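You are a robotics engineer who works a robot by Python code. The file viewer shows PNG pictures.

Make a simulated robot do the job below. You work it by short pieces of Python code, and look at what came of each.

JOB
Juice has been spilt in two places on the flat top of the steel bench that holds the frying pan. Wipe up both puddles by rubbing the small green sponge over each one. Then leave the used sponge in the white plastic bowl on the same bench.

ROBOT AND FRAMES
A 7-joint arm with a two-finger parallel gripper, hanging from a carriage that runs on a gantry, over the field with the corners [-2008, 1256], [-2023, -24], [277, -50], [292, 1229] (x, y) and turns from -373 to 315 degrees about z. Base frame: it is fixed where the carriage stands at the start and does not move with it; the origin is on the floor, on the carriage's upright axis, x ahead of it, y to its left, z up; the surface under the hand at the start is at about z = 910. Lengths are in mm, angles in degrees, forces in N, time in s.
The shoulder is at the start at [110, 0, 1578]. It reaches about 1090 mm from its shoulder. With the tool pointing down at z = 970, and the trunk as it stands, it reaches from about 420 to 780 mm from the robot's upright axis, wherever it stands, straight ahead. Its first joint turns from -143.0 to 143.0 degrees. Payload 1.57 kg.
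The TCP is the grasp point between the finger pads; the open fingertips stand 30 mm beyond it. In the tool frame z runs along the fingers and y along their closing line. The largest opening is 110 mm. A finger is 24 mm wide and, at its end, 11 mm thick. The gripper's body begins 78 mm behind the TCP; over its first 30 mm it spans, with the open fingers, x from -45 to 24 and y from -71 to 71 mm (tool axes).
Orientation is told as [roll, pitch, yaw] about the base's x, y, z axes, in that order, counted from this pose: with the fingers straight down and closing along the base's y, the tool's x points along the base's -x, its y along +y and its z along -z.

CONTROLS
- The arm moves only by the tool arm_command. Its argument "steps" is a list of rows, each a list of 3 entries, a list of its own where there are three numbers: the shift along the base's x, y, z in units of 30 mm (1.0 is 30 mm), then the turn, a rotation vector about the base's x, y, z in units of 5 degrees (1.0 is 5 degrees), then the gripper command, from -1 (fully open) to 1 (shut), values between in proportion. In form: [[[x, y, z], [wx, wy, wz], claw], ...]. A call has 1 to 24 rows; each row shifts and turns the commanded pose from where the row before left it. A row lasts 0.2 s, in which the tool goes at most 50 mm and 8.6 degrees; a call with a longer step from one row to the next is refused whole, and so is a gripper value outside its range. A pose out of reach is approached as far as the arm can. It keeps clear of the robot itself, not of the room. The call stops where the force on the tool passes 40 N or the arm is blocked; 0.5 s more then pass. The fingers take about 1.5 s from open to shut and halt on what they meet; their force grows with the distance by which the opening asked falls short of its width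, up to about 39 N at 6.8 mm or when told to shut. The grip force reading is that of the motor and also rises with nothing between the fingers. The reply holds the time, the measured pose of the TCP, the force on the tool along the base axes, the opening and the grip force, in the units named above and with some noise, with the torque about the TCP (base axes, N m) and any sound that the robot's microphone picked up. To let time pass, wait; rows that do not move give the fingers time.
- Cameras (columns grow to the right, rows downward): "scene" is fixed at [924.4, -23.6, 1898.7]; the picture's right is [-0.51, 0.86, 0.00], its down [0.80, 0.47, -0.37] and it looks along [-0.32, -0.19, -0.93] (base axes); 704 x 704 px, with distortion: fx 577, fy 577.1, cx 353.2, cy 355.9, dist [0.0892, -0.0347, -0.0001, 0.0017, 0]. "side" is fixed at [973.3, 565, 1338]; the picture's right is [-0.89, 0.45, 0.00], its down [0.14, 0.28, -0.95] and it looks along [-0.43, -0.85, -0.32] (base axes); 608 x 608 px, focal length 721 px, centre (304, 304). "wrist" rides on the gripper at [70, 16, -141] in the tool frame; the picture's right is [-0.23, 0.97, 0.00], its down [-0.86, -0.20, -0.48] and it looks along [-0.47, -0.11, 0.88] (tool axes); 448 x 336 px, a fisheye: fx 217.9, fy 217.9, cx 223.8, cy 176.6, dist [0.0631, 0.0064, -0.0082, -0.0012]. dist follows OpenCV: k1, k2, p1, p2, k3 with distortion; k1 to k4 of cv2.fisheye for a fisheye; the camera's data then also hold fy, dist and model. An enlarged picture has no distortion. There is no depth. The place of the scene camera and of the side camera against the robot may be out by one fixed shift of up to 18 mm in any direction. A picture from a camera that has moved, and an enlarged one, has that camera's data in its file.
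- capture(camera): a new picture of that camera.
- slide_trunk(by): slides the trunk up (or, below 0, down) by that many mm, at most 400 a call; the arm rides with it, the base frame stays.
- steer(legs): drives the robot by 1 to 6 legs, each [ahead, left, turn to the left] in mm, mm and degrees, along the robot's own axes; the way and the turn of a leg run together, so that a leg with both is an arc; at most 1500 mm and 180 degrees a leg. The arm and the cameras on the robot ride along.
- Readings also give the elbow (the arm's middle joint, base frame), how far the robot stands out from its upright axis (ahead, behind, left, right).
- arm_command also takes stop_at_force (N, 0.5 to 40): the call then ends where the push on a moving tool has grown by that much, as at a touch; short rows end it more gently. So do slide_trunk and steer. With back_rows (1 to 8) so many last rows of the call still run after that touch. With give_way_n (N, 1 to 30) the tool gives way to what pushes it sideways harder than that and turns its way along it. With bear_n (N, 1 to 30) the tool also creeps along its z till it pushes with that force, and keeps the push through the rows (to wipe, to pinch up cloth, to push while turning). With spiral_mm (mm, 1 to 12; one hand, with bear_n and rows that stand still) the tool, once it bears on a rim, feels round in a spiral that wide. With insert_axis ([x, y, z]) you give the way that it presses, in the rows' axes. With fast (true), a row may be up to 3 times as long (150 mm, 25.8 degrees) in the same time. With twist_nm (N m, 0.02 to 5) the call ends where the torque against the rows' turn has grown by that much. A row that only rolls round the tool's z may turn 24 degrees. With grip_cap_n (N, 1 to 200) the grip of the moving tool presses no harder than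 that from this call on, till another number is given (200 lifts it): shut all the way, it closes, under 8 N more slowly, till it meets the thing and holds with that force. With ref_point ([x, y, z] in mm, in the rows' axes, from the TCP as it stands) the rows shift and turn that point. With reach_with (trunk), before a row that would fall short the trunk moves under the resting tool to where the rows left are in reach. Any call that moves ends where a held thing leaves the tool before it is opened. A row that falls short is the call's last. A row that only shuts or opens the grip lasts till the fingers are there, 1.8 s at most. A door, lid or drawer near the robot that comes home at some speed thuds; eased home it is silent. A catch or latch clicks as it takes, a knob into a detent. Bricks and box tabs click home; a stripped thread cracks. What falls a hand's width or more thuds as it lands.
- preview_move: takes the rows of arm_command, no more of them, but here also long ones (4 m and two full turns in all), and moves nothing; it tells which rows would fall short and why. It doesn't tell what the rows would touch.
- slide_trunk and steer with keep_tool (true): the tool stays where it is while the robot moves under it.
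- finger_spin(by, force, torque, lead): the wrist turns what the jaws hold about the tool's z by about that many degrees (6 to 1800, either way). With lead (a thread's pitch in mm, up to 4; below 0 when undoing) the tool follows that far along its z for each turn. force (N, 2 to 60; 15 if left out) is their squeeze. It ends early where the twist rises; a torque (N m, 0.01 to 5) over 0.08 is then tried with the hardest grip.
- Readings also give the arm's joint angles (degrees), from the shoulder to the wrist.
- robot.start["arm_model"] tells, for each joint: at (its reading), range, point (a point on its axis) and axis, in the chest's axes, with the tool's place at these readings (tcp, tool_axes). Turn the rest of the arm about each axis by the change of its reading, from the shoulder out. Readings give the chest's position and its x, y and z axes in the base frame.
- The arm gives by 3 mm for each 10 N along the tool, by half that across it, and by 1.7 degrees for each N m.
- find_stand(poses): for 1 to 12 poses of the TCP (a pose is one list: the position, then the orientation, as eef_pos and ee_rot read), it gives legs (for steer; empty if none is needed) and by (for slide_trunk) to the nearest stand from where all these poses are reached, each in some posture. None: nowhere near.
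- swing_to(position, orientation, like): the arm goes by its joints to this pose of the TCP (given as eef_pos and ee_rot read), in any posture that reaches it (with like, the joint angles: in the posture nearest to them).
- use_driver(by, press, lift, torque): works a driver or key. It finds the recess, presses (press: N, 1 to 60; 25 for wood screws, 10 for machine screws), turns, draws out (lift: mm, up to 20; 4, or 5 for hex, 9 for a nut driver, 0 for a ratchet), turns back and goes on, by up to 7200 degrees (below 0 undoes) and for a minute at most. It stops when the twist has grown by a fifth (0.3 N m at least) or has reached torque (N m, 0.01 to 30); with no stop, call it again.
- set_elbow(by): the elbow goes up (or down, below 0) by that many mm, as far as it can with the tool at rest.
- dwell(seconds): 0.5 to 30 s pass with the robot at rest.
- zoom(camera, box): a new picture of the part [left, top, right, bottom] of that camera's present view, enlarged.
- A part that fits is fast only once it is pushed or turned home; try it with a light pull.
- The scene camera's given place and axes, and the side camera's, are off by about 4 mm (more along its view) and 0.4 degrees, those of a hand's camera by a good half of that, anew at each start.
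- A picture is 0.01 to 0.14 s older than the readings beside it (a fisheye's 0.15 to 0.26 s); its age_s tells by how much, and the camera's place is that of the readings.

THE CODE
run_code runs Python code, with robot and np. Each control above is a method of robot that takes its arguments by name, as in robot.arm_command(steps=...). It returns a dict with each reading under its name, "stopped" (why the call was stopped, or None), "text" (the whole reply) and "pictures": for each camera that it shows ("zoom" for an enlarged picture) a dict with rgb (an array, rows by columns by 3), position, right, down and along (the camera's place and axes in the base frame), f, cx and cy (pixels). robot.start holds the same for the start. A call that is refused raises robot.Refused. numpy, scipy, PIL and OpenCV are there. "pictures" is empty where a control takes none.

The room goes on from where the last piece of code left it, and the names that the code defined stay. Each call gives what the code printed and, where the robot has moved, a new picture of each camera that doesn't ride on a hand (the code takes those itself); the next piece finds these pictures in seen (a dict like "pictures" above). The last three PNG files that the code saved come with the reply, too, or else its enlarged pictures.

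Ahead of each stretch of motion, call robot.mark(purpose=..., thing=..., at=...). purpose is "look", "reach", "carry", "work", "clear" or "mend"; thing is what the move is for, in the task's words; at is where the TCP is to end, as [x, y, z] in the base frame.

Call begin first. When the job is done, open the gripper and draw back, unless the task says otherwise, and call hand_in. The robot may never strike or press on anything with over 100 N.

Request:
begin()

```text
The code runs in /workdir/runs/start0.
time_s: 0.0
eef_pos: [673.8, -409.0, 1205.7]
ee_rot: [0.0, 0.0, 0.0]
force: [1.0, 0.4, 0.5]
moment: [0.03, 0.0, -0.02]
width: 110.1
grasp_force: 0.1
joint angles: [37.0, 35.1, -0.7, -2.1, 0.3, -32.3, -35.6]
elbow: [496.9, -282.8, 1507.6]
trunk travel left (down, up): [-431.0, 164.0]
robot x, y, heading: [2.7, 3.2, 0.1]
stands out: [740.0, 140.0, 106.0, 480.0]
chest position: [-0.2, -1.2, 1493.0]
chest axes: [[1.0, 0.0, 0.0], [0.0, 1.0, 0.0], [0.0, 0.0, 1.0]]
at 0 s; pictures: scene, side
```

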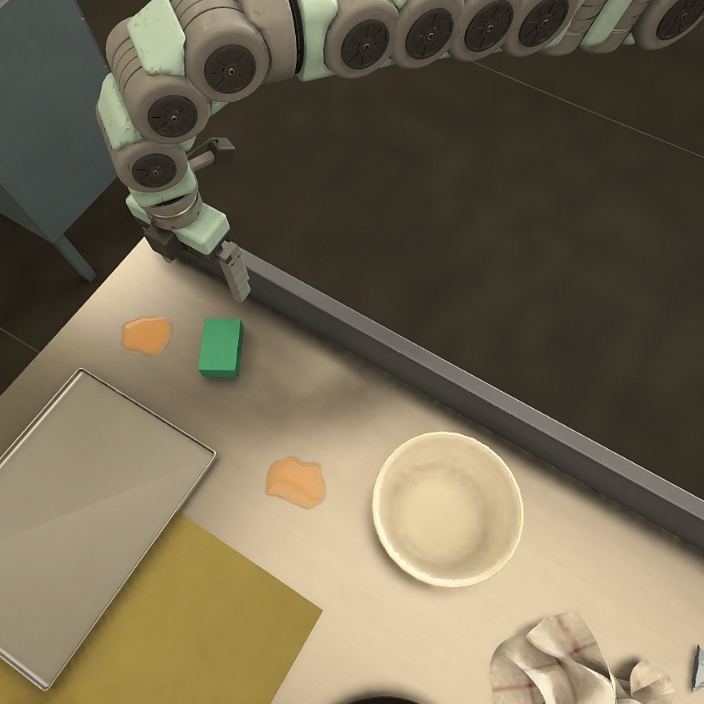

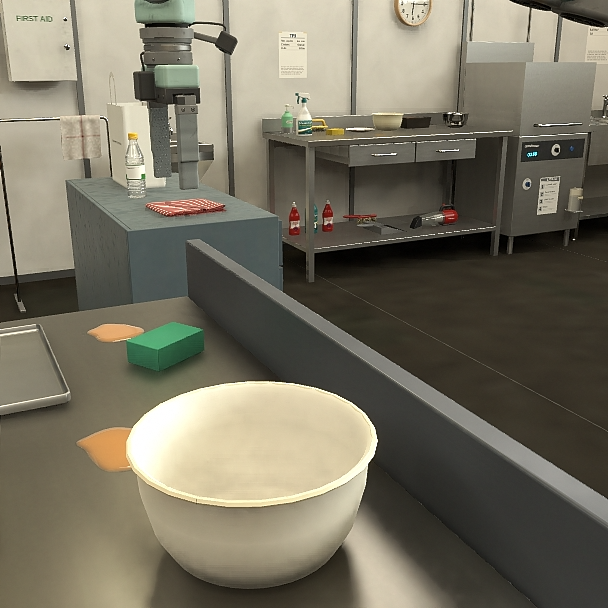

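```python
import numpy as np, cv2
from PIL import Image
print({k:v for k,v in robot.start.items() if k not in('pictures',)})
for c,p in robot.start['pictures'].items():
    print(c,{k:v for k,v in p.items() if k!='rgb'})
z1=robot.zoom(camera='scene',box=[100,270,280,450])
z2=robot.zoom(camera='side',box=[70,280,230,440])
w=robot.capture(camera='wrist')
for n,z in (('z1',z1),('z2',z2),('w',w)):
    for c,p in z['pictures'].items():
        print(c,p['rgb'].shape,{k:v for k,v in p.items() if k!='rgb'})
        Image.fromarray(p['rgb']).save(n+'.png')
```

```text
{'stopped': None, 'text': 'time_s: 0.0\neef_pos: [673.8, -409.0, 1205.7]\nee_rot: [0.0, 0.0, 0.0]\nforce: [1.0, 0.4, 0.5]\nmoment: [0.03, 0.0, -0.02]\nwidth: 110.1\ngrasp_force: 0.1\njoint angles: [37.0, 35.1, -0.7, -2.1, 0.3, -32.3, -35.6]\nelbow: [496.9, -282.8, 1507.6]\ntrunk travel left (down, up): [-431.0, 164.0]\nrobot x, y, heading: [2.7, 3.2, 0.1]\nstands out: [740.0, 140.0, 106.0, 480.0]\nchest position: [-0.2, -1.2, 1493.0]\nchest axes: [[1.0, 0.0, 0.0], [0.0, 1.0, 0.0], [0.0, 0.0, 1.0]]', 'time_s': 0.0, 'eef_pos': [673.8, -409.0, 1205.7], 'ee_rot': [0.0, 0.0, 0.0], 'force': [1.0, 0.4, 0.5], 'moment': [0.03, 0.0, -0.02], 'width': 110.1, 'grasp_force': 0.1, 'joint angles': [37.0, 35.1, -0.7, -2.1, 0.3, -32.3, -35.6], 'elbow': [496.9, -282.8, 1507.6], 'trunk travel left (down, up)': [-431.0, 164.0], 'robot x, y, heading': [2.7, 3.2, 0.1], 'stands out': [740.0, 140.0, 106.0, 480.0], 'chest position': [-0.2, -1.2, 1493.0], 'chest axes': [[1.0, 0.0, 0.0], [0.0, 1.0, 0.0], [0.0, 0.0, 1.0]], 'arm_model': {'at': [36.95, 35.13, -0.67, -2.1, 0.33, -32.33, -35.62], 'range': [[-141.0, 141.0], [-24.0, 37.0], [-36.0, 36.0], [-17.0, 37.0], [-164.0, 164.0], [-39.0, 39.0], [-172.0, 172.0]], 'point': [[110.0, 0.0, 85.0],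 [189.0, -59.4, -75.3], [289.8, -134.3, -40.7], [496.8, -282.4, 14.5], [549.3, -320.0, 22.4], [673.2, -408.8, -53.4], [673.1, -408.8, -113.4]], 'axis': [[0.0, 0.0, -1.0], [-1.8035, -2.3973, 0.0], [0.4242, -0.3191, -1.9283], [-2.3317, -3.25, 0.0249], [0.8069, -0.578, 0.1215], [-1.7471, -2.4388, 0.0014], [-0.0005, -0.0002, -1.0]], 'slides': [False, False, False, False, False, False, False], 'tcp': [673.1, -408.8, -286.4], 'tool_axes': [[-1.0, 0.0, 0.0005], [0.0, 1.0, -0.0002], [-0.0005, -0.0002, -1.0]]}}
scene {'position': array([ 924.4,  -23.6, 1898.7]), 'right': array([-0.5083,  0.8612,  0.    ]), 'down': array([ 0.7999,  0.4722, -0.3704]), 'along': array([-0.319 , -0.1883, -0.9289]), 'f': 577.0, 'cx': 353.2, 'cy': 355.9, 'fy': 577.1, 'dist': array([ 0.0892, -0.0347, -0.0001,  0.0017,  0.    ]), 'model': 'radial', 'age_s': 0.102}
wrist {'position': array([ 603.5, -392.2, 1347.4]), 'right': array([0.2275, 0.9738, 0.0013]), 'down': array([ 0.8555, -0.2005,  0.4773]), 'along': array([ 0.4651, -0.1074, -0.8788]), 'f': 217.9, 'cx': 223.8, 'cy': 176.6, 'fy': 217.9, 'dist': array([ 0.0631,  0.0064, -0.0082, -0.0012]), 'model': 'fisheye', 'age_s': 0.158}
side {'position': array([ 973.3,  565. , 1338. ]), 'right': array([-0.8915,  0.453 ,  0.    ]), 'down': array([ 0.1437,  0.2828, -0.9483]), 'along': array([-0.4296, -0.8455, -0.3172]), 'f': 720.6, 'cx': 304.0, 'cy': 304.0, 'age_s': 0.101}
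zoom (704, 704, 3) {'position': array([ 924.4,  -23.6, 1898.7]), 'right': array([-0.5083,  0.8612,  0.    ]), 'down': array([ 0.7999,  0.4722, -0.3704]), 'along': array([-0.319 , -0.1883, -0.9289]), 'f': 2264.0, 'cx': 985.3, 'cy': 336.1, 'age_s': 0.102}
zoom (608, 608, 3) {'position': array([ 973.3,  565. , 1338. ]), 'right': array([-0.8915,  0.453 ,  0.    ]), 'down': array([ 0.1437,  0.2828, -0.9483]), 'along': array([-0.4296, -0.8455, -0.3172]), 'f': 2738.4, 'cx': 889.2, 'cy': 91.2, 'age_s': 0.101}
wrist (336, 448, 3) {'position': array([ 603.5, -392.2, 1347.4]), 'right': array([0.2275, 0.9738, 0.0013]), 'down': array([ 0.8555, -0.2005,  0.4773]), 'along': array([ 0.4651, -0.1074, -0.8788]), 'f': 217.9, 'cx': 223.8, 'cy': 176.6, 'fy': 217.9, 'dist': array([ 0.0631,  0.0064, -0.0082, -0.0012]), 'model': 'fisheye', 'age_s': 0.158}
at 0 s; pictures: z1.png, z2.png, w.png
```

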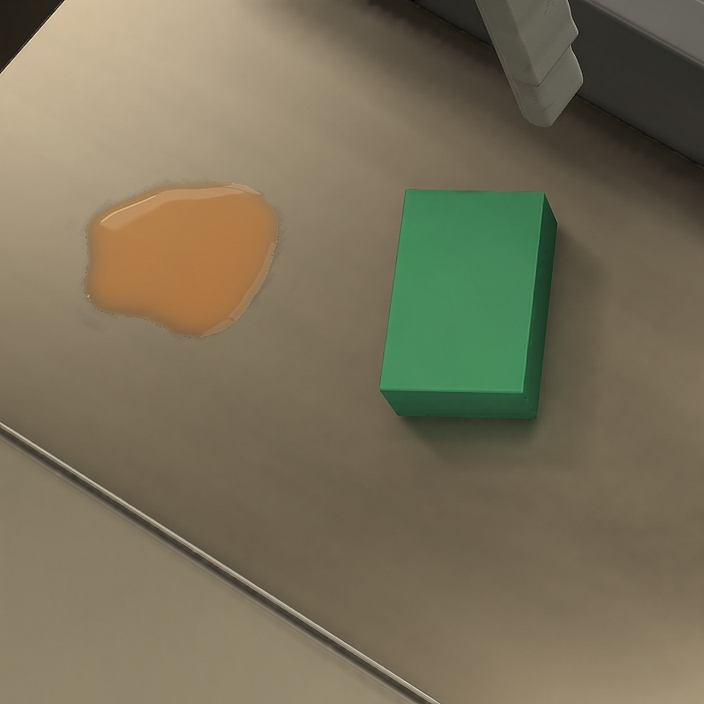

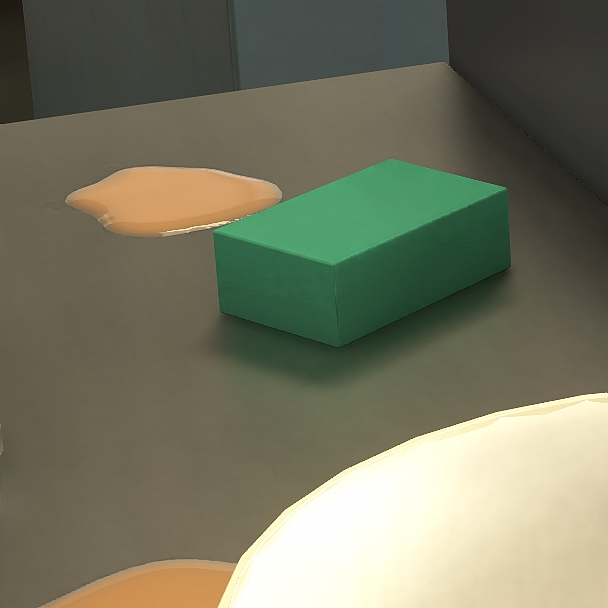

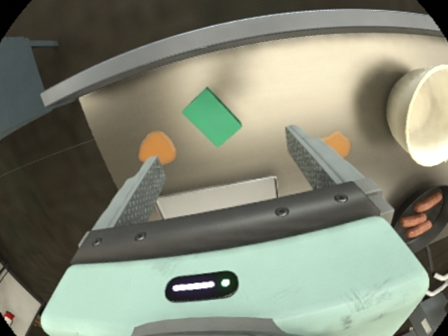

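```python
def ray(p,u,v):
    f=p['f'];fy=p.get('fy',f)
    K=np.array([[f,0,p['cx']],[0,fy,p['cy']],[0,0,1.]])
    pt=np.array([[[u,v]]],float)
    if p.get('model')=='fisheye': x,y=cv2.fisheye.undistortPoints(pt,K,np.array(p['dist']))[0,0]
    elif p.get('dist') is not None: x,y=cv2.undistortPoints(pt,K,np.array(p['dist']))[0,0]
    else: x,y=(u-p['cx'])/f,(v-p['cy'])/fy
    d=x*np.array(p['right'])+y*np.array(p['down'])+np.array(p['along'])
    return np.array(p['position'],float),d/np.linalg.norm(d)
def onz(p,u,v,z):
    o,d=ray(p,u,v);return o+d*(z-o[2])/d[2]
def tri(*rs):
    A=np.zeros((3,3));b=np.zeros(3)
    for o,d in rs:
        M=np.eye(3)-np.outer(d,d);A+=M;b+=M@o
    x=np.linalg.solve(A,b)
    return x,[round(float(np.linalg.norm(np.cross(x-o,d))),1) for o,d in rs]
def proj(p,X):
    X=np.atleast_2d(X).astype(float)-np.array(p['position'])
    R=np.array([p['right'],p['down'],p['along']]);C=X@R.T
    f=p['f'];fy=p.get('fy',f)
    K=np.array([[f,0,p['cx']],[0,fy,p['cy']],[0,0,1.]])
    if p.get('model')=='fisheye': return cv2.fisheye.projectPoints(C[None],np.zeros(3),np.zeros(3),K,np.array(p['dist']))[0][0]
    return cv2.projectPoints(C,np.zeros(3),np.zeros(3),K,np.array(p.get('dist',np.zeros(5)),float))[0][:,0]
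np.set_printoptions(precision=1,suppress=True)
Z1=z1['pictures']['zoom'];Z2=z2['pictures']['zoom'];W0=w['pictures']['wrist']
S0=robot.start['pictures']['scene'];D0=robot.start['pictures']['side']
for a,b in [((405,189),(391,159)),((545,192),(508,187)),((524,392),(334,265)),((380,389),(214,229)),((557,222),(510,266)),((536,417),(339,346)),((398,415),(220,312))]:
    print(tri(ray(Z1,*a),ray(Z2,*b)))
z3=robot.zoom(camera='scene',box=[240,400,540,700])
z4=robot.zoom(camera='wrist',box=[120,60,280,180])
z5=robot.zoom(camera='side',box=[110,50,270,210])
for n,z in (('z1',z3),('z2',z4),('w',z5)):
    for c,p in z['pictures'].items():
        print(c,p['rgb'].shape,{k:v for k,v in p.items() if k!='rgb'})
        Image.fromarray(p['rgb']).save(n+'.png')
```

```text
(array([ 672.2, -484.9,  949.6]), [0.3, 0.3])
(array([ 641.1, -427.5,  951.1]), [0.4, 0.4])
(array([ 726.8, -379.7,  950.3]), [0.2, 0.2])
(array([ 758.3, -435.6,  950.8]), [0.1, 0.1])
(array([ 641.2, -428.4,  916.5]), [0.7, 0.7])
(array([ 727. , -380.4,  916.9]), [0.1, 0.1])
(array([ 758.4, -436.1,  915.8]), [0.2, 0.2])
zoom (704, 704, 3) {'position': array([ 924.4,  -23.6, 1898.7]), 'right': array([-0.5,  0.9,  0. ]), 'down': array([ 0.8,  0.5, -0.4]), 'along': array([-0.3, -0.2, -0.9]), 'f': 1364.6, 'cx': 266.9, 'cy': -95.9, 'age_s': 0.102}
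zoom (448, 448, 3) {'position': array([ 603.5, -392.2, 1347.4]), 'right': array([0.2, 1. , 0. ]), 'down': array([ 0.9, -0.2,  0.5]), 'along': array([ 0.5, -0.1, -0.9]), 'f': 533.5, 'cx': 295.5, 'cy': 385.5, 'age_s': 0.158}
zoom (608, 608, 3) {'position': array([ 973.3,  565. , 1338. ]), 'right': array([-0.9,  0.5,  0. ]), 'down': array([ 0.1,  0.3, -0.9]), 'along': array([-0.4, -0.8, -0.3]), 'f': 2738.4, 'cx': 737.2, 'cy': 965.2, 'age_s': 0.101}
at 0 s; pictures: z1.png, z2.png, w.png
```

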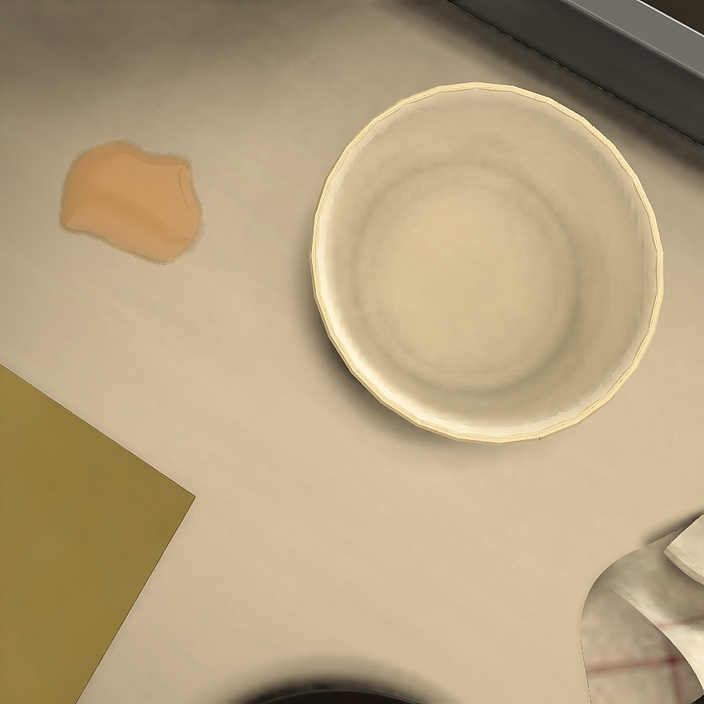

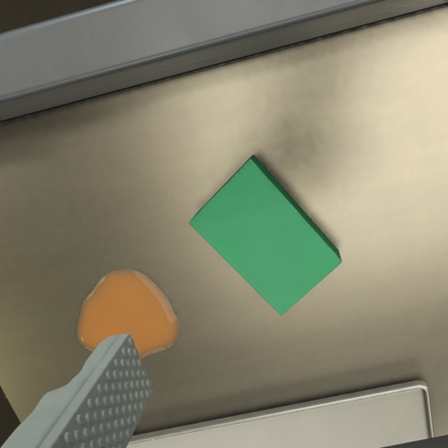

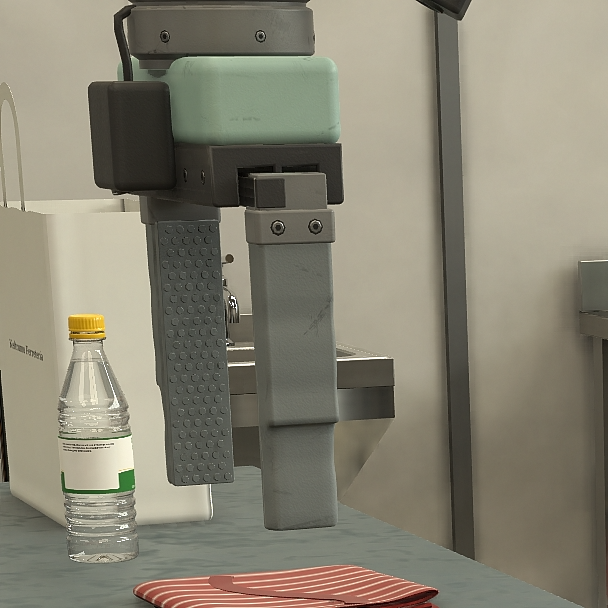

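```python
Z3=z3['pictures']['zoom'];Z4=z4['pictures']['zoom'];Z5=z5['pictures']['zoom']
tcp=np.array([673.8,-409,1205.7])
pts=[tcp+[sx*12,y,-30] for y in(66,55,-55,-66) for sx in(1,-1)]
print(proj(Z5,pts));print(proj(Z1,pts))
wc=[(190,222),(252,157),(341,262),(282,315)]
for z in(935,940,944,950):
    P=np.array([onz(Z4,*c,z) for c in wc]);print(z,P.mean(0),np.linalg.norm(P-np.roll(P,1,0),axis=1),P[:,:2].ravel())
z6=robot.zoom(camera='scene',box=[130,190,270,330]);Z6=z6['pictures']['zoom']
im=Z6['rgb'].copy()
for u,v in proj(Z6,pts): cv2.circle(im,(int(u),int(v)),3,(255,0,0),-1)
Image.fromarray(im).save('z1.png')
im=Z5['rgb'].copy()
for u,v in proj(Z5,pts): cv2.circle(im,(int(u),int(v)),3,(255,0,0),-1)
Image.fromarray(im).save('z2.png')
z7=robot.zoom(camera='wrist',box=[110,90,330,230]);Z7=z7['pictures']['zoom']
im=Z7['rgb'].copy()
for u,v in proj(Z7,pts): cv2.circle(im,(int(u),int(v)),2,(255,0,0),-1)
Image.fromarray(im).resize((896,896*im.shape[0]//im.shape[1])).save('w.png')
```

```text
[[286.9 546.4]
 [353.3 541. ]
 [277.  541.5]
 [342.8 536.2]
 [187.3 497.7]
 [248.2 493.3]
 [179.3 493.7]
 [239.7 489.4]]
[[554.3 129.1]
 [592.2  77.7]
 [528.9 115.1]
 [567.   64. ]
 [282.1 -21. ]
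 [321.5 -69.6]
 [258.1 -34.2]
 [297.6 -82.6]]
935 [ 694.8 -435.   935. ] [101.2  66.3 100.9  64.1] [ 667.  -488.1  634.  -430.6  722.9 -383.   755.1 -438.4]
940 [ 693.7 -434.5  940. ] [99.9 65.5 99.6 63.3] [ 666.3 -487.   633.6 -430.2  721.5 -383.1  753.3 -437.9]
944 [ 692.8 -434.1  944. ] [99.  64.9 98.7 62.7] [ 665.6 -486.   633.3 -429.8  720.3 -383.2  751.8 -437.4]
950 [ 691.4 -433.5  950. ] [97.5 63.9 97.2 61.8] [ 664.7 -484.6  632.9 -429.2  718.6 -383.3  749.6 -436.7]
at 0 s; pictures: z1.png, z2.png, w.png
```

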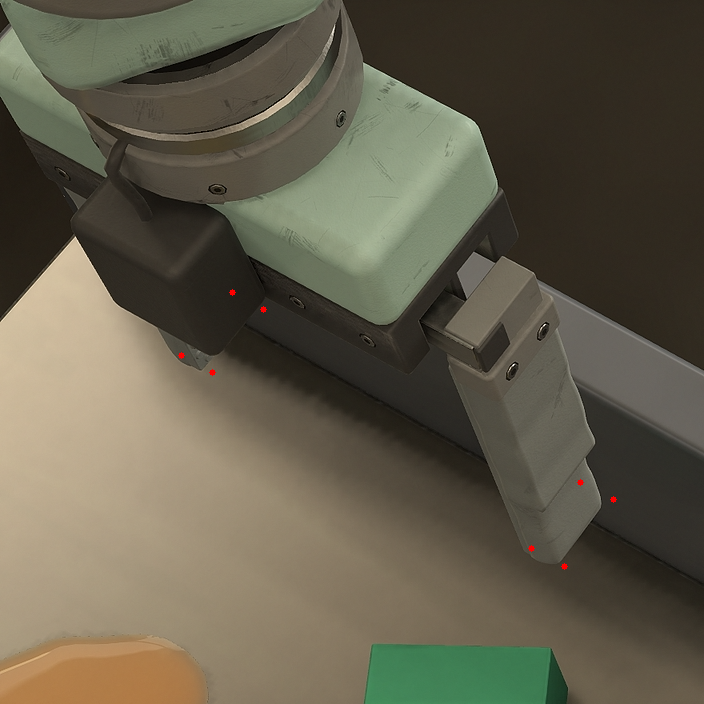

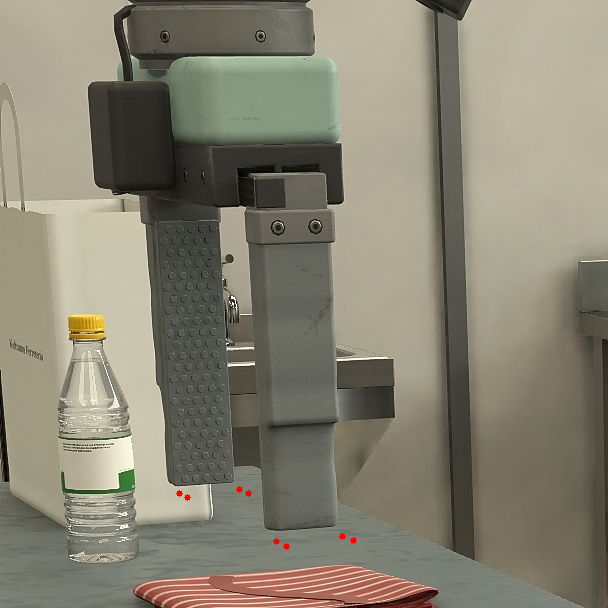

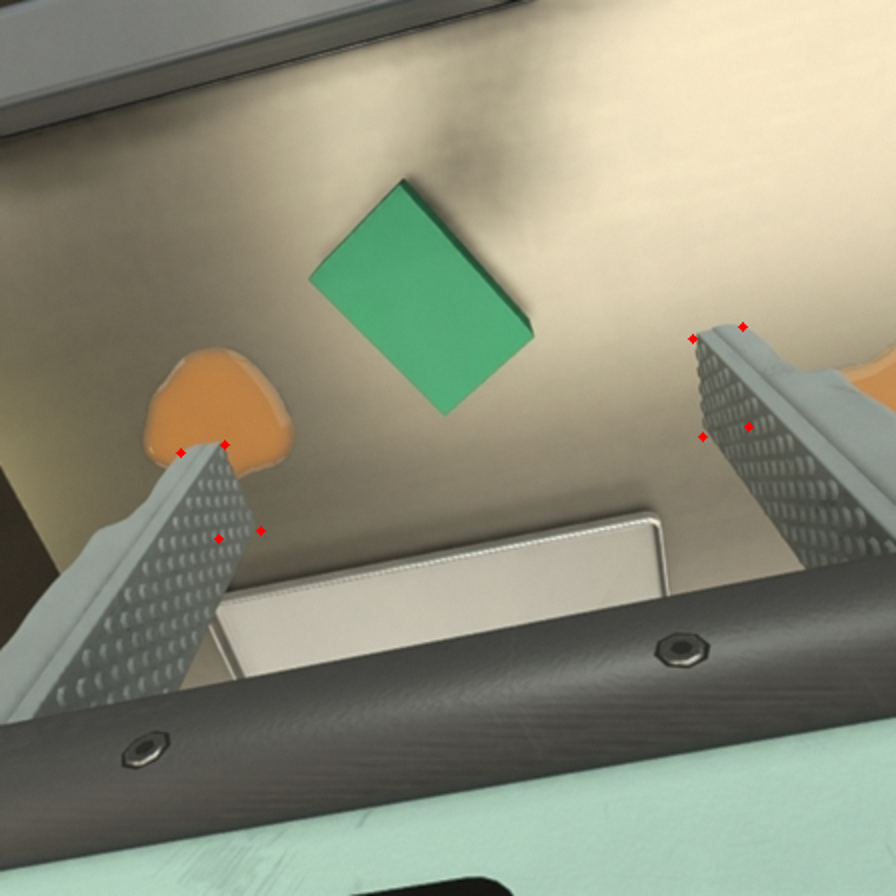

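```python
SH=np.array([-6,-1.5,-6.])
def fx(p):
    q=dict(p);q['position']=np.array(p['position'])+SH;return q
def ortho(p,z,x0,x1,y0,y1,s=1.0,grid=50):
    xs=np.arange(x0,x1,1/s);ys=np.arange(y0,y1,1/s)
    X,Y=np.meshgrid(xs,ys,indexing='ij')
    uv=proj(p,np.c_[X.ravel(),Y.ravel(),np.full(X.size,z)]).reshape(*X.shape,2).astype(np.float32)
    im=cv2.remap(np.ascontiguousarray(p['rgb']),uv[...,0],uv[...,1],cv2.INTER_CUBIC)
    if grid:
        for x in range(int(np.ceil(x0/grid)*grid),x1,grid):
            cv2.line(im,(0,int((x-x0)*s)),(im.shape[1],int((x-x0)*s)),(0,0,255),1);cv2.putText(im,str(x),(2,int((x-x0)*s)-2),0,.4,(255,255,255))
        for y in range(int(np.ceil(y0/grid)*grid),y1,grid):
            cv2.line(im,(int((y-y0)*s),0),(int((y-y0)*s),im.shape[0]),(0,0,255),1);cv2.putText(im,str(y),(int((y-y0)*s)+2,12),0,.4,(255,255,255))
    return im
Image.fromarray(ortho(fx(S0),910,480,1050,-800,250)).save('z1.png')
def puddle(p,seed):
    hsv=cv2.cvtColor(p['rgb'],cv2.COLOR_RGB2HSV)
    m=((hsv[...,0]<18)&(hsv[...,1]>95)&(hsv[...,2]>120)).astype(np.uint8)
    n,l=cv2.connectedComponents(m);m=(l==l[seed[1],seed[0]]).astype(np.uint8)
    c=max(cv2.findContours(m,cv2.RETR_EXTERNAL,cv2.CHAIN_APPROX_NONE)[0],key=len)[:,0]
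    return np.array([onz(fx(p),u,v,910) for u,v in c[::4]])
PA=puddle(Z1,(180,260));PB=puddle(Z3,(130,200))
for P in(PA,PB):print(P.min(0),P.max(0),(P.min(0)+P.max(0))/2)
# bowl rim
rim=[(475,82),(663,275),(490,443),(311,255),(360,130),(610,140),(610,392),(365,385)]
for z in(1000,1010,1020,1030,1040):
    P=np.array([onz(fx(Z3),*c,z) for c in rim])
    s=np.linalg.lstsq(np.c_[2*P[:,:2],np.ones(len(P))],(P[:,:2]**2).sum(1),rcond=None)[0]
    Q=np.array([onz(fx(D0),*c,z) for c in[(126,450),(377,440),(250,381),(235,507)]])
    print(z,s[:2],np.sqrt(s[2]+s[0]**2+s[1]**2),np.linalg.norm(Q[:,:2]-s[:2],axis=1))
print('back edge',tri(ray(fx(D0),186,241),ray(W0,45,107)),tri(ray(fx(D0),188,296),ray(W0,79,98)))
print('tray',[onz(fx(S0),*c,925) for c in[(81,368),(217,453)]])
G=[693.5,-433.5,950]
print(robot.find_stand(poses=[G+[0,0,29.5],[760,-570,945,0,0,29.5],[800,-600,945,0,0,0],[820,-180,945,0,0,0],[700,60,980,0,0,0]]))
```

```text
[ 694.7 -621.8  910. ] [ 780.4 -531.4  910. ] [ 737.6 -576.6  910. ]
[ 782.4 -242.7  910. ] [ 865.2 -138.6  910. ] [ 823.8 -190.7  910. ]
1000 [747.4  36.5] 112.0130890153642 [118.5 113.3 156.9  82.2]
1010 [749.3  35.8] 110.75832157931978 [111.9 110.7 135.   96.2]
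1020 [751.2  35.1] 109.50355414327895 [108.1 110.9 113.2 110.4]
1030 [753.2  34.4] 108.24878670724327 [107.4 113.9  91.3 124.7]
1040 [755.1  33.7] 106.99401927119551 [109.7 119.4  69.6 139.2]
back edge (array([ 566.1, -715.5, 1014.7]), [0.1, 0.1]) (array([ 570.1, -711.7,  907.9]), [0.9, 0.9])
tray [array([ 849.9, -623. ,  925. ]), array([ 854. , -329.3,  925. ])]
{'stopped': None, 'text': 'legs: [[276.9, -47.4, 0.0], [0.0, 0.0, -30.0]]\nby: 0.0', 'legs': [[276.9, -47.4, 0.0], [0.0, 0.0, -30.0]], 'by': 0.0, 'pictures': {}}
at 0 s; pictures: scene, side, z1.png
```

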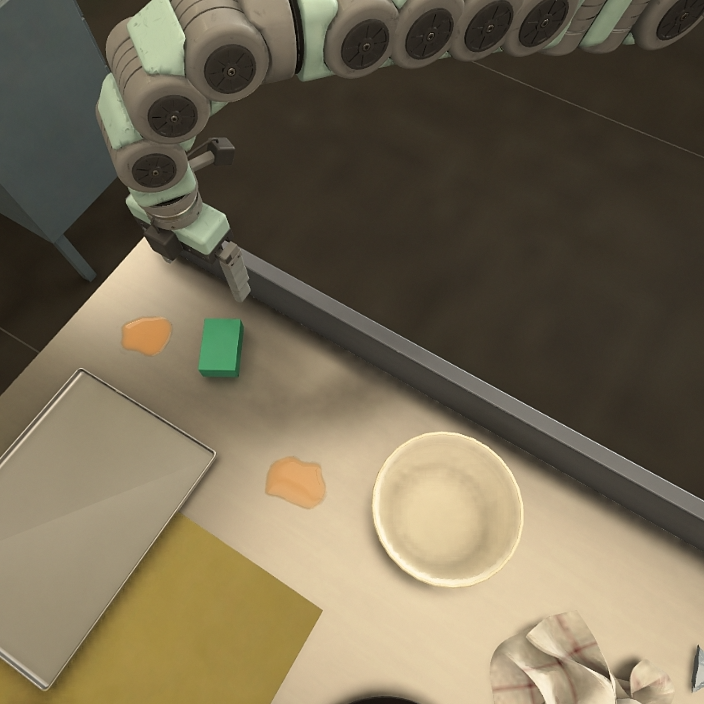

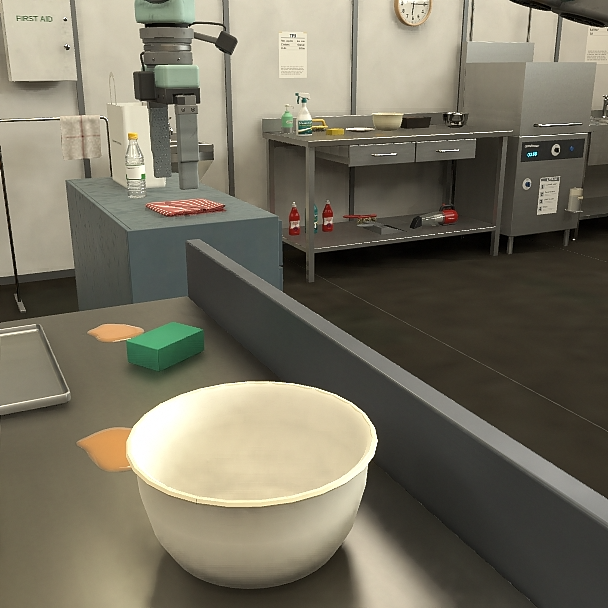

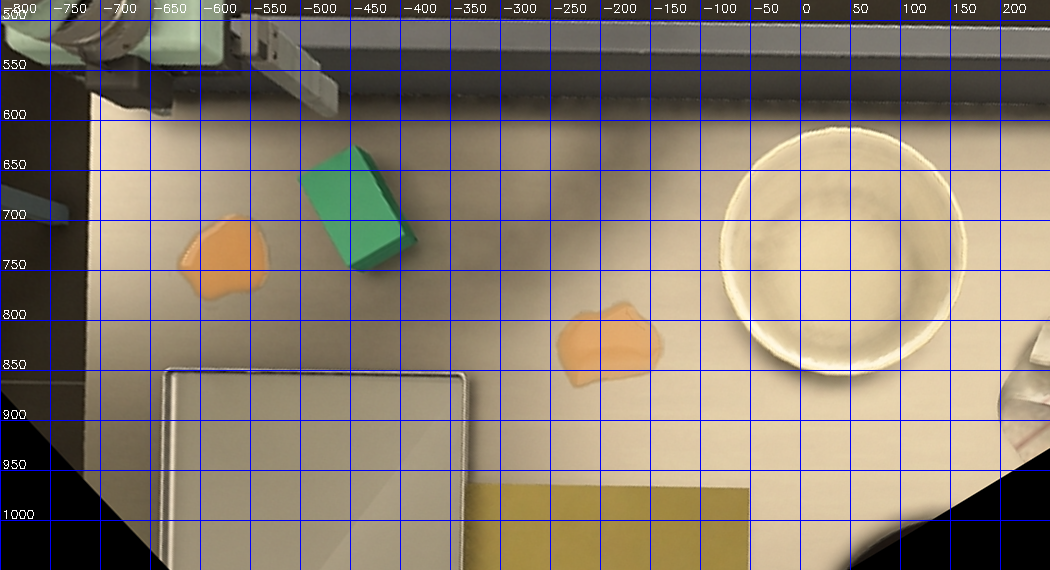

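```python
from scipy.spatial.transform import Rotation as Rot
def prev_at(stand,dz,poses):
    X,Y,th=stand;R=Rot.from_euler('z',-th,degrees=True)
    cur=tcp.copy();cy=0;rows=[]
    for p in poses:
        q=R.apply(np.array(p[:3])-[X,Y,dz]);y=p[3]-th
        rows.append([list((q-cur)/30),[0,0,(y-cy)/5],-1]);cur=q;cy=y
    return robot.preview_move(steps=rows)['text']
poses=[[673.8,-409,1205.7,0],[693.5,-433.5,1050,29.5],[693.5,-433.5,950,29.5],[738,-500,960,0],[752,-645,945,0],[724,-645,945,0],[824,-280,990,0],[812,-140,945,0],[824,-160,1090,0],[751,35,1090,0],[751,35,960,0]]
for st,dz in[((270,-42,-30),0),((270,-42,-30),-60),((270,-42,0),-100),((270,-42,-15),-60),((270,-42,-45),0)]:
    print(st,dz,prev_at(st,dz,poses),'\n')
```

```text
(270, -42, -30) 0 would fall short: row 1, 2, 3, 4, 5, 9, 10, 11 (row 1: joint 3, 6 at its end (1 is at the shoulder); short by 210.0 mm and 19.0 degrees; another posture of the arm reaches the last pose; with reach_with the robot looks for a place from which the rows are in reach) 

(270, -42, -30) -60 would fall short: row 1, 2, 3, 4, 5, 7, 8, 9, 10, 11 (row 1: joint 3, 6 at its end (1 is at the shoulder); short by 209.0 mm and 19.0 degrees; another posture of the arm reaches the last pose; with reach_with the robot looks for a place from which the rows are in reach) 

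(270, -42, 0) -100 would fall short: row 1, 2, 3, 4, 5, 6, 7, 8, 9, 10, 11 (row 1: joint 3, 6 at its end (1 is at the shoulder); short by 158.0 mm and 0.0 degrees; the last pose is in reach with the trunk moved by 50.0 mm; with reach_with the robot looks for a place from which the rows are in reach) 

(270, -42, -15) -60 would fall short: row 1, 2, 3, 4, 5, 7, 9, 10, 11 (row 1: joint 3, 6 at its end (1 is at the shoulder); short by 148.0 mm and 9.0 degrees; another posture of the arm reaches the last pose; with reach_with the robot looks for a place from which the rows are in reach) 

(270, -42, -45) 0 would fall short: row 1, 2, 3, 4, 5, 7, 8, 9, 10, 11 (row 1: joint 3, 6 at its end (1 is at the shoulder); short by 322.0 mm and 33.0 degrees; another posture of the arm reaches the last pose; with reach_with the robot looks for a place from which the rows are in reach)
at 0 s; pictures: scene, side
```

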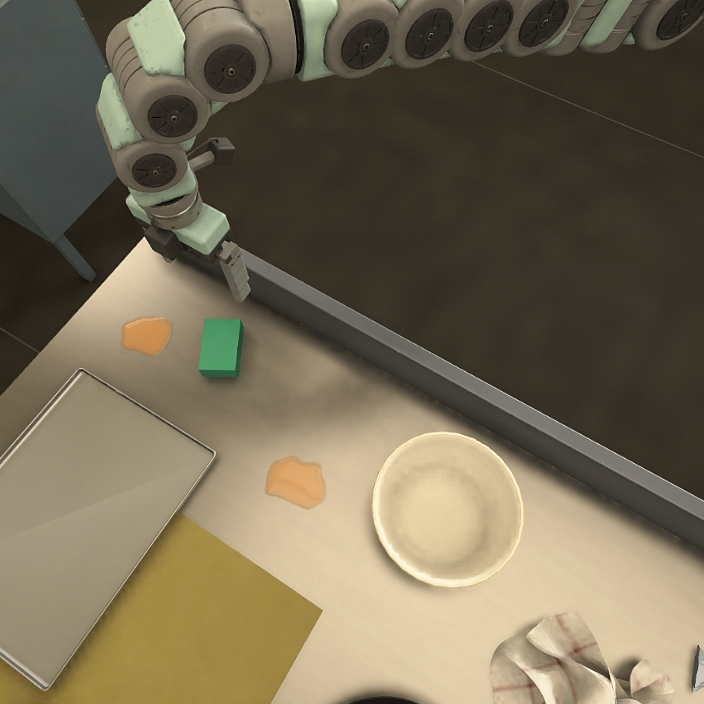

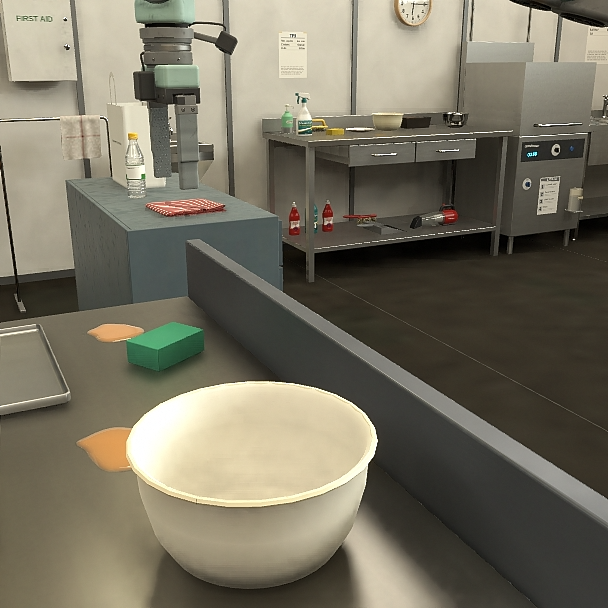

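```python
sh=np.array([110,-1.]);u=(tcp[:2]-sh);r0=np.linalg.norm(u);u/=r0;print(r0)
rs=list(range(350,901,50));print('    ',rs)
for z in(1300,1250,1200,1150,1100,1050,1000,950,900):
    line=[]
    for r in rs:
        q=np.r_[sh+u*r,z]
        t=robot.preview_move(steps=[[list((q-tcp)/30),[0,0,0],-1]])['text']
        line.append('  . ' if 'would fall short' in t else ' ok ')
    print(z,' '.join(line))
print(t)
print(robot.preview_move(steps=[[[0,0,-1],[0,0,0],-1]]))
```

```text
695.9414055795214
     [350, 400, 450, 500, 550, 600, 650, 700, 750, 800, 850, 900]
1300   .    .    .    .    .   ok   ok    .    .    .    .    . 
1250   .    .    .    .    .   ok   ok    .    .    .    .    . 
1200   .    .    .    .    .   ok   ok   ok    .    .    .    . 
1150   .    .    .    .    .   ok   ok   ok    .    .    .    . 
1100   .    .    .    .    .   ok   ok    .    .    .    .    . 
1050   .    .    .    .    .   ok   ok    .    .    .    .    . 
1000   .    .    .    .   ok   ok   ok    .    .    .    .    . 
950   .    .    .   ok   ok   ok   ok    .    .    .    .    . 
900   .    .   ok   ok   ok   ok    .    .    .    .    .    . 
would fall short: row 1 (row 1: the arm can't take that pose from this posture; short by 362.0 mm and 0.0 degrees; no clear posture reaches the last pose from here; with reach_with the robot looks for a place from which the rows are in reach)
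{'stopped': None, 'text': 'every row is in reach', 'every row is in reach': '', 'pictures': {}}
at 0 s; pictures: scene, side
```

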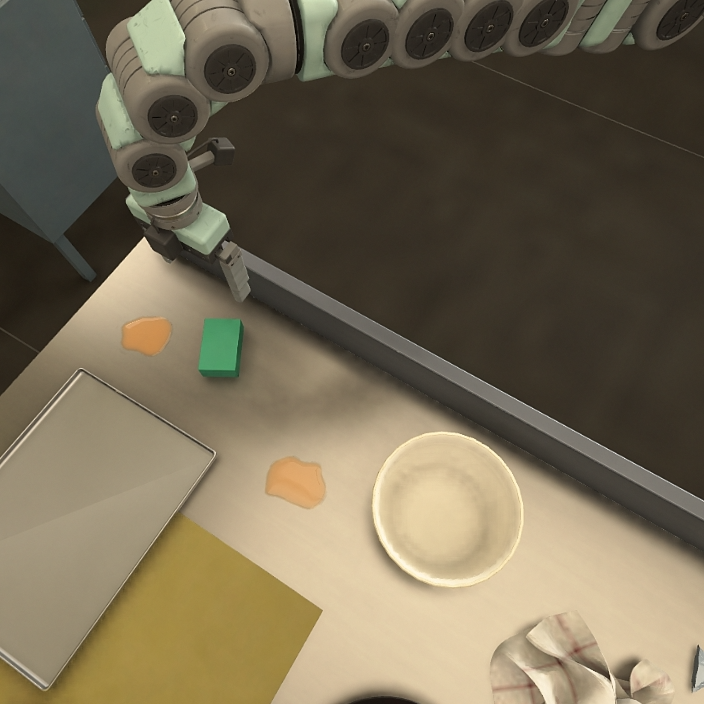

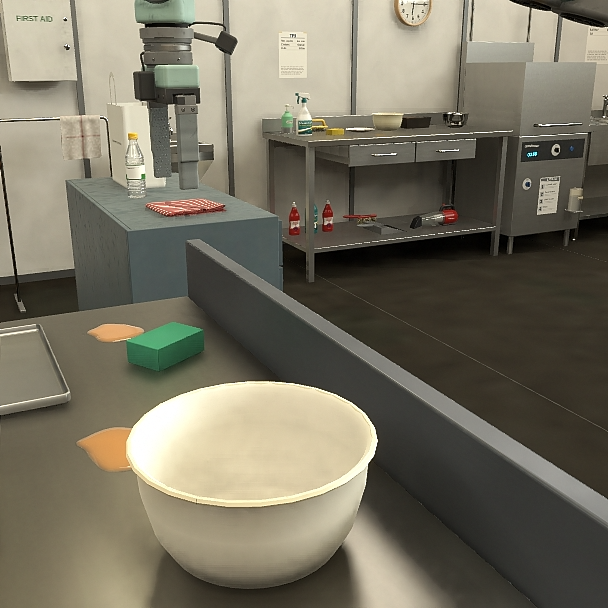

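```python
def ok(r,z):
    m=np.r_[sh+u*620,z];q=np.r_[sh+u*r,z]
    return 'would fall short' not in robot.preview_move(steps=[[list((m-tcp)/30),[0,0,0],-1],[list((q-m)/30),[0,0,0],-1]])['text']
for z in(1205,1150,1090,1030,990,970,945):
    a,b=400,620
    for _ in range(5):
        c=(a+b)/2
        if ok(c,z):b=c
        else:a=c
    lo=b;a,b=620,760
    for _ in range(5):
        c=(a+b)/2
        if ok(c,z):a=c
        else:b=c
    print(z,lo,a)
```

```text
1205 599.375 698.75
1150 599.375 698.75
1090 585.625 694.375
1030 406.875 685.625
990 406.875 676.875
970 406.875 668.125
945 406.875 659.375
at 0 s; pictures: scene, side
```

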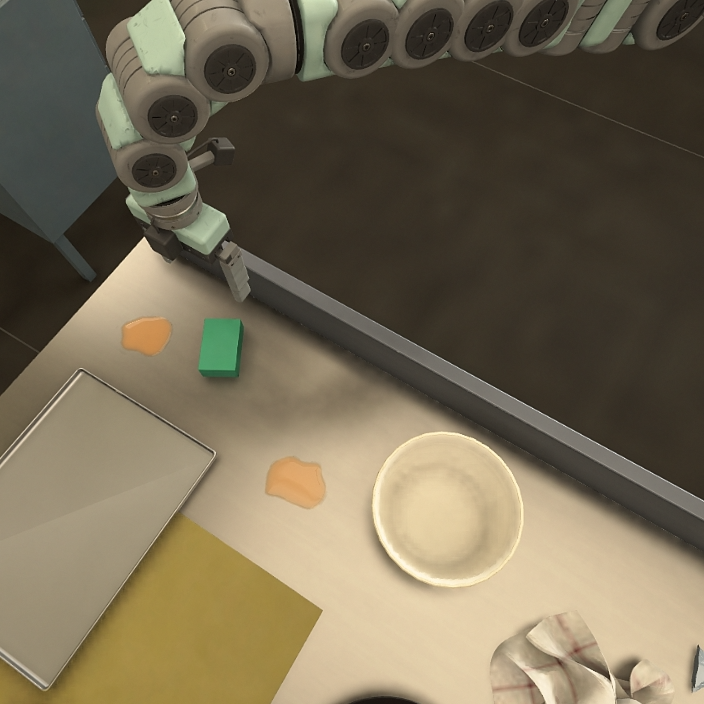

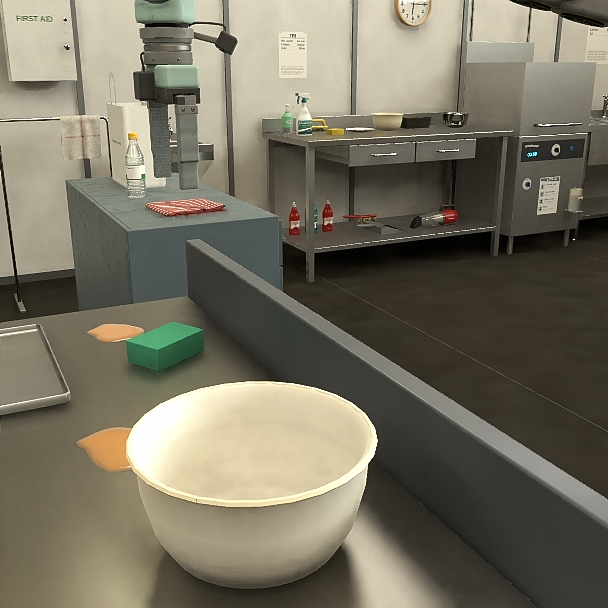

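```python
last=robot.start
def show(r):
    global last
    last=r
    print({k:r.get(k) for k in('stopped','time_s','eef_pos','ee_rot','force','moment','width','grasp_force','joint angles','robot x, y, heading','chest position')})
    extra=[l for l in r['text'].split('\n') if l.split(':')[0] not in('time_s','eef_pos','ee_rot','force','moment','width','grasp_force','joint angles','robot x, y, heading','chest position','elbow','trunk travel left (down, up)','stands out','chest axes')]
    if extra:print(extra)
    return r
def leg_to(X,Y,H):
    c=np.array(last['chest position'][:2]);ax=last['chest axes'][0];h=np.arctan2(ax[1],ax[0])
    d=np.array([X,Y])-c;d=np.array([[np.cos(h),np.sin(h)],[-np.sin(h),np.cos(h)]])@d
    t=np.radians(H)-h
    M=np.eye(2) if abs(t)<1e-4 else np.array([[np.sin(t),-(1-np.cos(t))],[1-np.cos(t),np.sin(t)]])/t
    v=np.linalg.solve(M,d);return [float(v[0]),float(v[1]),float(np.degrees(t))]
def rows_from(P,claw,start=None):
    # P: list of [x,y,z,yaw]
    cur=np.r_[last['eef_pos'],last['ee_rot'][2]] if start is None else np.array(start,float)
    cl=np.broadcast_to(claw,len(P));rows=[]
    for p,c in zip(np.array(P,float),cl):
        d=p-cur;cur=p
        rows.append([[float(x) for x in d[:3]/30],[0.,0.,float(d[3]/5)],float(c)])
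    return rows
def bez(ctrl,n,ease=True):
    from math import comb
    C=np.array(ctrl,float);k=len(C)-1;t=np.arange(1,n+1)/n
    if ease:t=0.35*t+0.65*(3*t**2-2*t**3)
    return sum(comb(k,i)*np.outer(t**i*(1-t)**(k-i),C[i]) for i in range(k+1))
def here():return np.r_[last['eef_pos'],last['ee_rot'][2]]
robot.mark(purpose='reach',thing='small green sponge',at=[693.5,-433.5,953])
show(robot.steer(legs=[leg_to(59,-41,-20)],keep_tool=True))
if not last['stopped']:
    P=bez([here(),[693.5,-433.5,1110,29.3],[693.5,-433.5,1010,29.3]],8)
    rows=rows_from(P,np.linspace(-1,-0.75,8))
    t=robot.preview_move(steps=rows+[[[0,0,-2.1],[0,0,0],-0.75]])['text'];print(t)
    if 'every row' in t:
        show(robot.arm_command(steps=rows))
        W1=robot.capture(camera='wrist')['pictures']['wrist']
        Z8=robot.zoom(camera='wrist',box=[120,40,330,220])['pictures']['zoom']
        Image.fromarray(Z8['rgb']).resize((896,896)).save('w.png')
```

```text
{'stopped': None, 'time_s': 1.1, 'eef_pos': [674.3, -408.5, 1205.4], 'ee_rot': [-0.1, -0.1, 0.1], 'force': [0.9, 0.6, 0.7], 'moment': [0.02, 0.05, 0.0], 'width': 110.1, 'grasp_force': 0.1, 'joint angles': [36.1, 37.3, -1.4, -5.8, 1.0, -29.6, -35.3], 'robot x, y, heading': [7.2, -2.7, -1.7], 'chest position': [5.1, -3.7, 1493.5]}
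['cut short: leg 1']
would fall short: row 3, 4, 5, 6, 7, 8, 9 (row 3: the arm can't take that pose from this posture; short by 20.0 mm and 4.0 degrees; no clear posture reaches the last pose from here; it does with the tool turned by [-13.0, -7.0, 0.0] degrees about the base axes; with reach_with the robot looks for a place from which the rows are in reach)
at 1 s; pictures: scene, side
```

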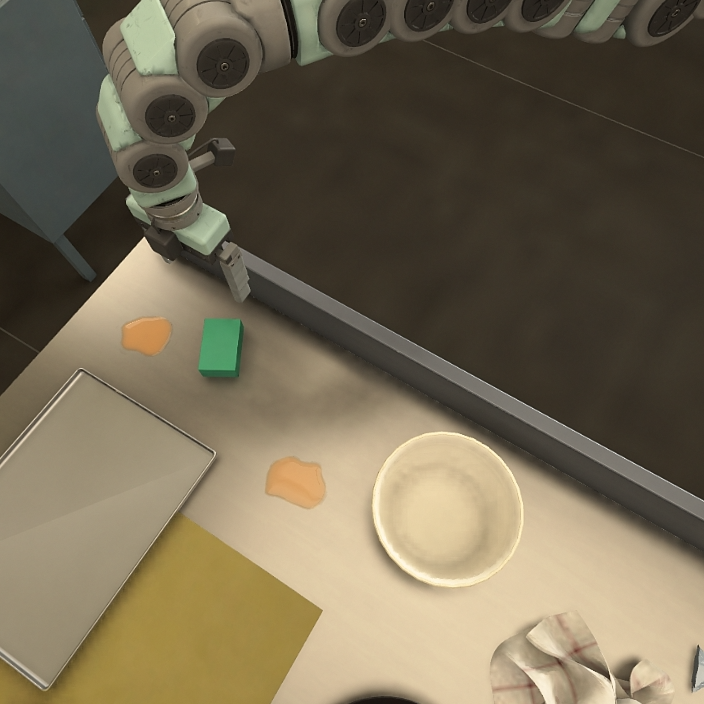

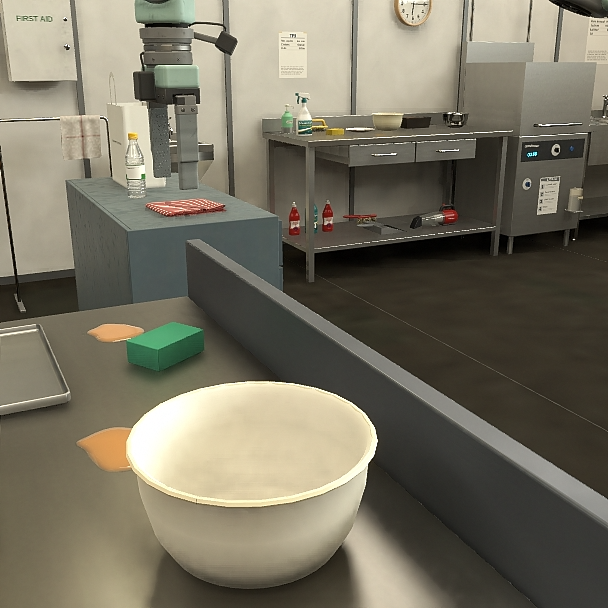

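```python
robot.mark(purpose='reach',thing='small green sponge',at=[693.5,-433.5,953])
show(robot.steer(legs=[leg_to(80,-41,-1.8)]))
if not last['stopped']:
    h=here()
    P=bez([h,h+[-4,2,-100,14],[697,-434,1080,29.3],[693.5,-433.5,1000,29.3]],8)
    rows=rows_from(P,np.linspace(-1,-0.75,8));print(P)
    t=robot.preview_move(steps=rows)['text'];print(t)
    if 'every row' in t:
        show(robot.arm_command(steps=rows))
        W1=robot.capture(camera='wrist')['pictures']['wrist']
        Z8=robot.zoom(camera='wrist',box=[120,40,330,220])['pictures']['zoom']
        Image.fromarray(Z8['rgb']).resize((896,896)).save('w.png')
```

```text
{'stopped': None, 'time_s': 2.4, 'eef_pos': [748.1, -448.0, 1207.0], 'ee_rot': [-0.1, -0.1, 0.0], 'force': [0.6, -0.1, -0.2], 'moment': [0.01, -0.03, 0.0], 'width': 110.1, 'grasp_force': 0.0, 'joint angles': [36.2, 37.3, -1.4, -5.7, 1.0, -29.6, -35.3], 'robot x, y, heading': [82.4, -42.6, -1.7], 'chest position': [81.8, -40.0, 1492.5]}
[[ 746.6 -447.4 1186.6    3. ]
 [ 741.8 -445.9 1157.3    8. ]
 [ 732.7 -443.4 1126.    14. ]
 [ 720.6 -440.2 1096.    19.9]
 [ 708.6 -437.1 1067.6   24.7]
 [ 699.6 -434.9 1040.5   27.8]
 [ 694.9 -433.8 1016.4   29.1]
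 [ 693.5 -433.5 1000.    29.3]]
every row is in reach
{'stopped': None, 'time_s': 4.3, 'eef_pos': [693.6, -431.0, 999.7], 'ee_rot': [-0.2, 0.1, 29.2], 'force': [-0.2, 0.6, -0.2], 'moment': [0.0, 0.03, -0.01], 'width': 96.1, 'grasp_force': 0.0, 'joint angles': [40.8, 34.4, -3.9, -12.4, 2.1, -17.8, -65.5], 'robot x, y, heading': [82.8, -42.8, -1.7], 'chest position': [82.2, -40.1, 1492.5]}
["joints allow a turn about the tool's z of: [250.0, -110.0]"]
at 4 s; pictures: scene, side, w.png
```

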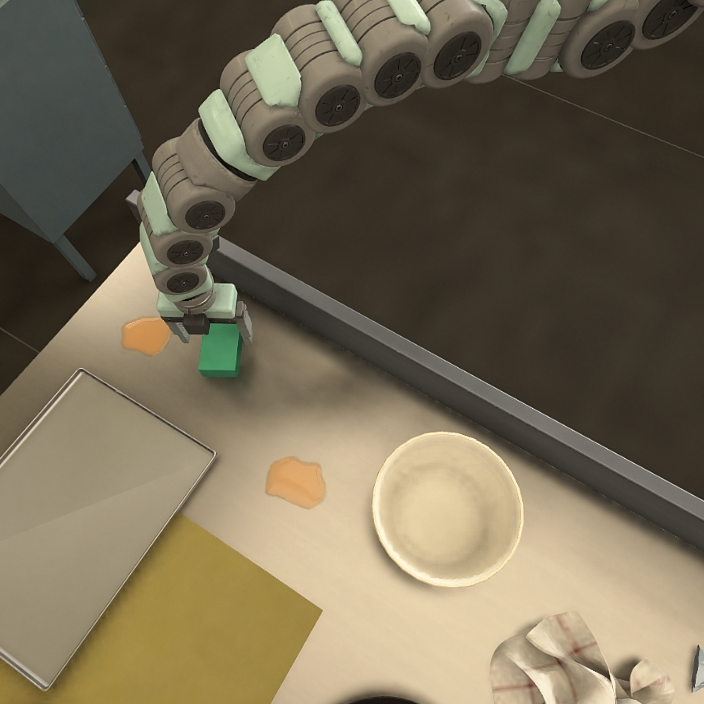

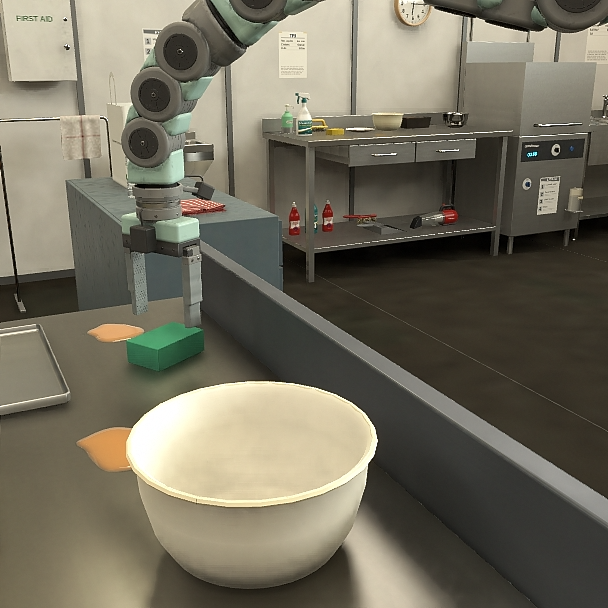

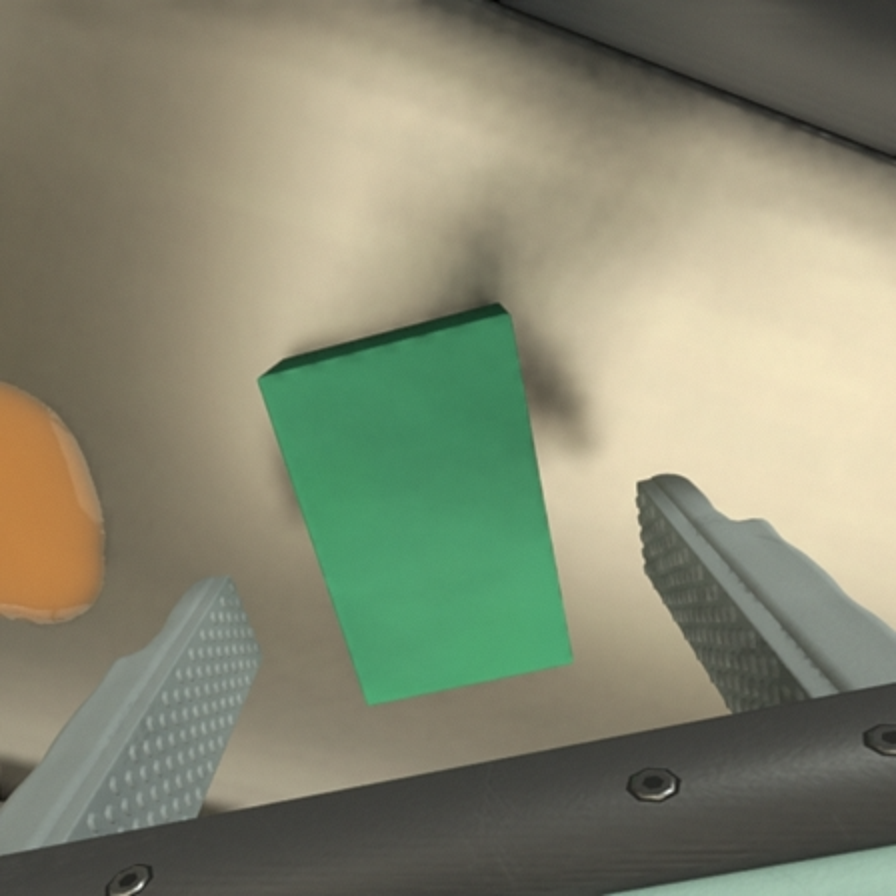

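```python
wc2=[(258/2,379/2),(511/2,316/2),(573/2,662/2),(369/2,705/2)]
for a,b in zip(wc,wc2):print(tri(ray(Z4,*a),ray(Z8,*b)))
for z in(940,944,948):
    P=np.array([onz(Z8,*c,z) for c in wc2]);d=P[2]+P[3]-P[0]-P[1]
    print(z,P.mean(0),np.linalg.norm(P-np.roll(P,1,0),axis=1),np.degrees(np.arctan2(d[1],d[0])))
```

```text
(array([ 666.9, -488. ,  935.9]), [0.1, 0.1])
(array([ 635. , -430.9,  931.1]), [0.7, 0.7])
(array([ 722.3, -382.7,  935.2]), [0.6, 0.6])
(array([ 755.8, -438.4,  932.8]), [0.3, 0.3])
940 [ 692.9 -435.5  940. ] [97.8 63.5 96.8 63.1] 29.647250865138467
944 [ 691.5 -435.8  944. ] [95.9 62.3 94.9 61.8] 29.647250865138485
948 [ 690.1 -436.1  948. ] [93.9 61.  92.9 60.5] 29.647250865138485
at 4 s; pictures: none, as the robot has not moved
```

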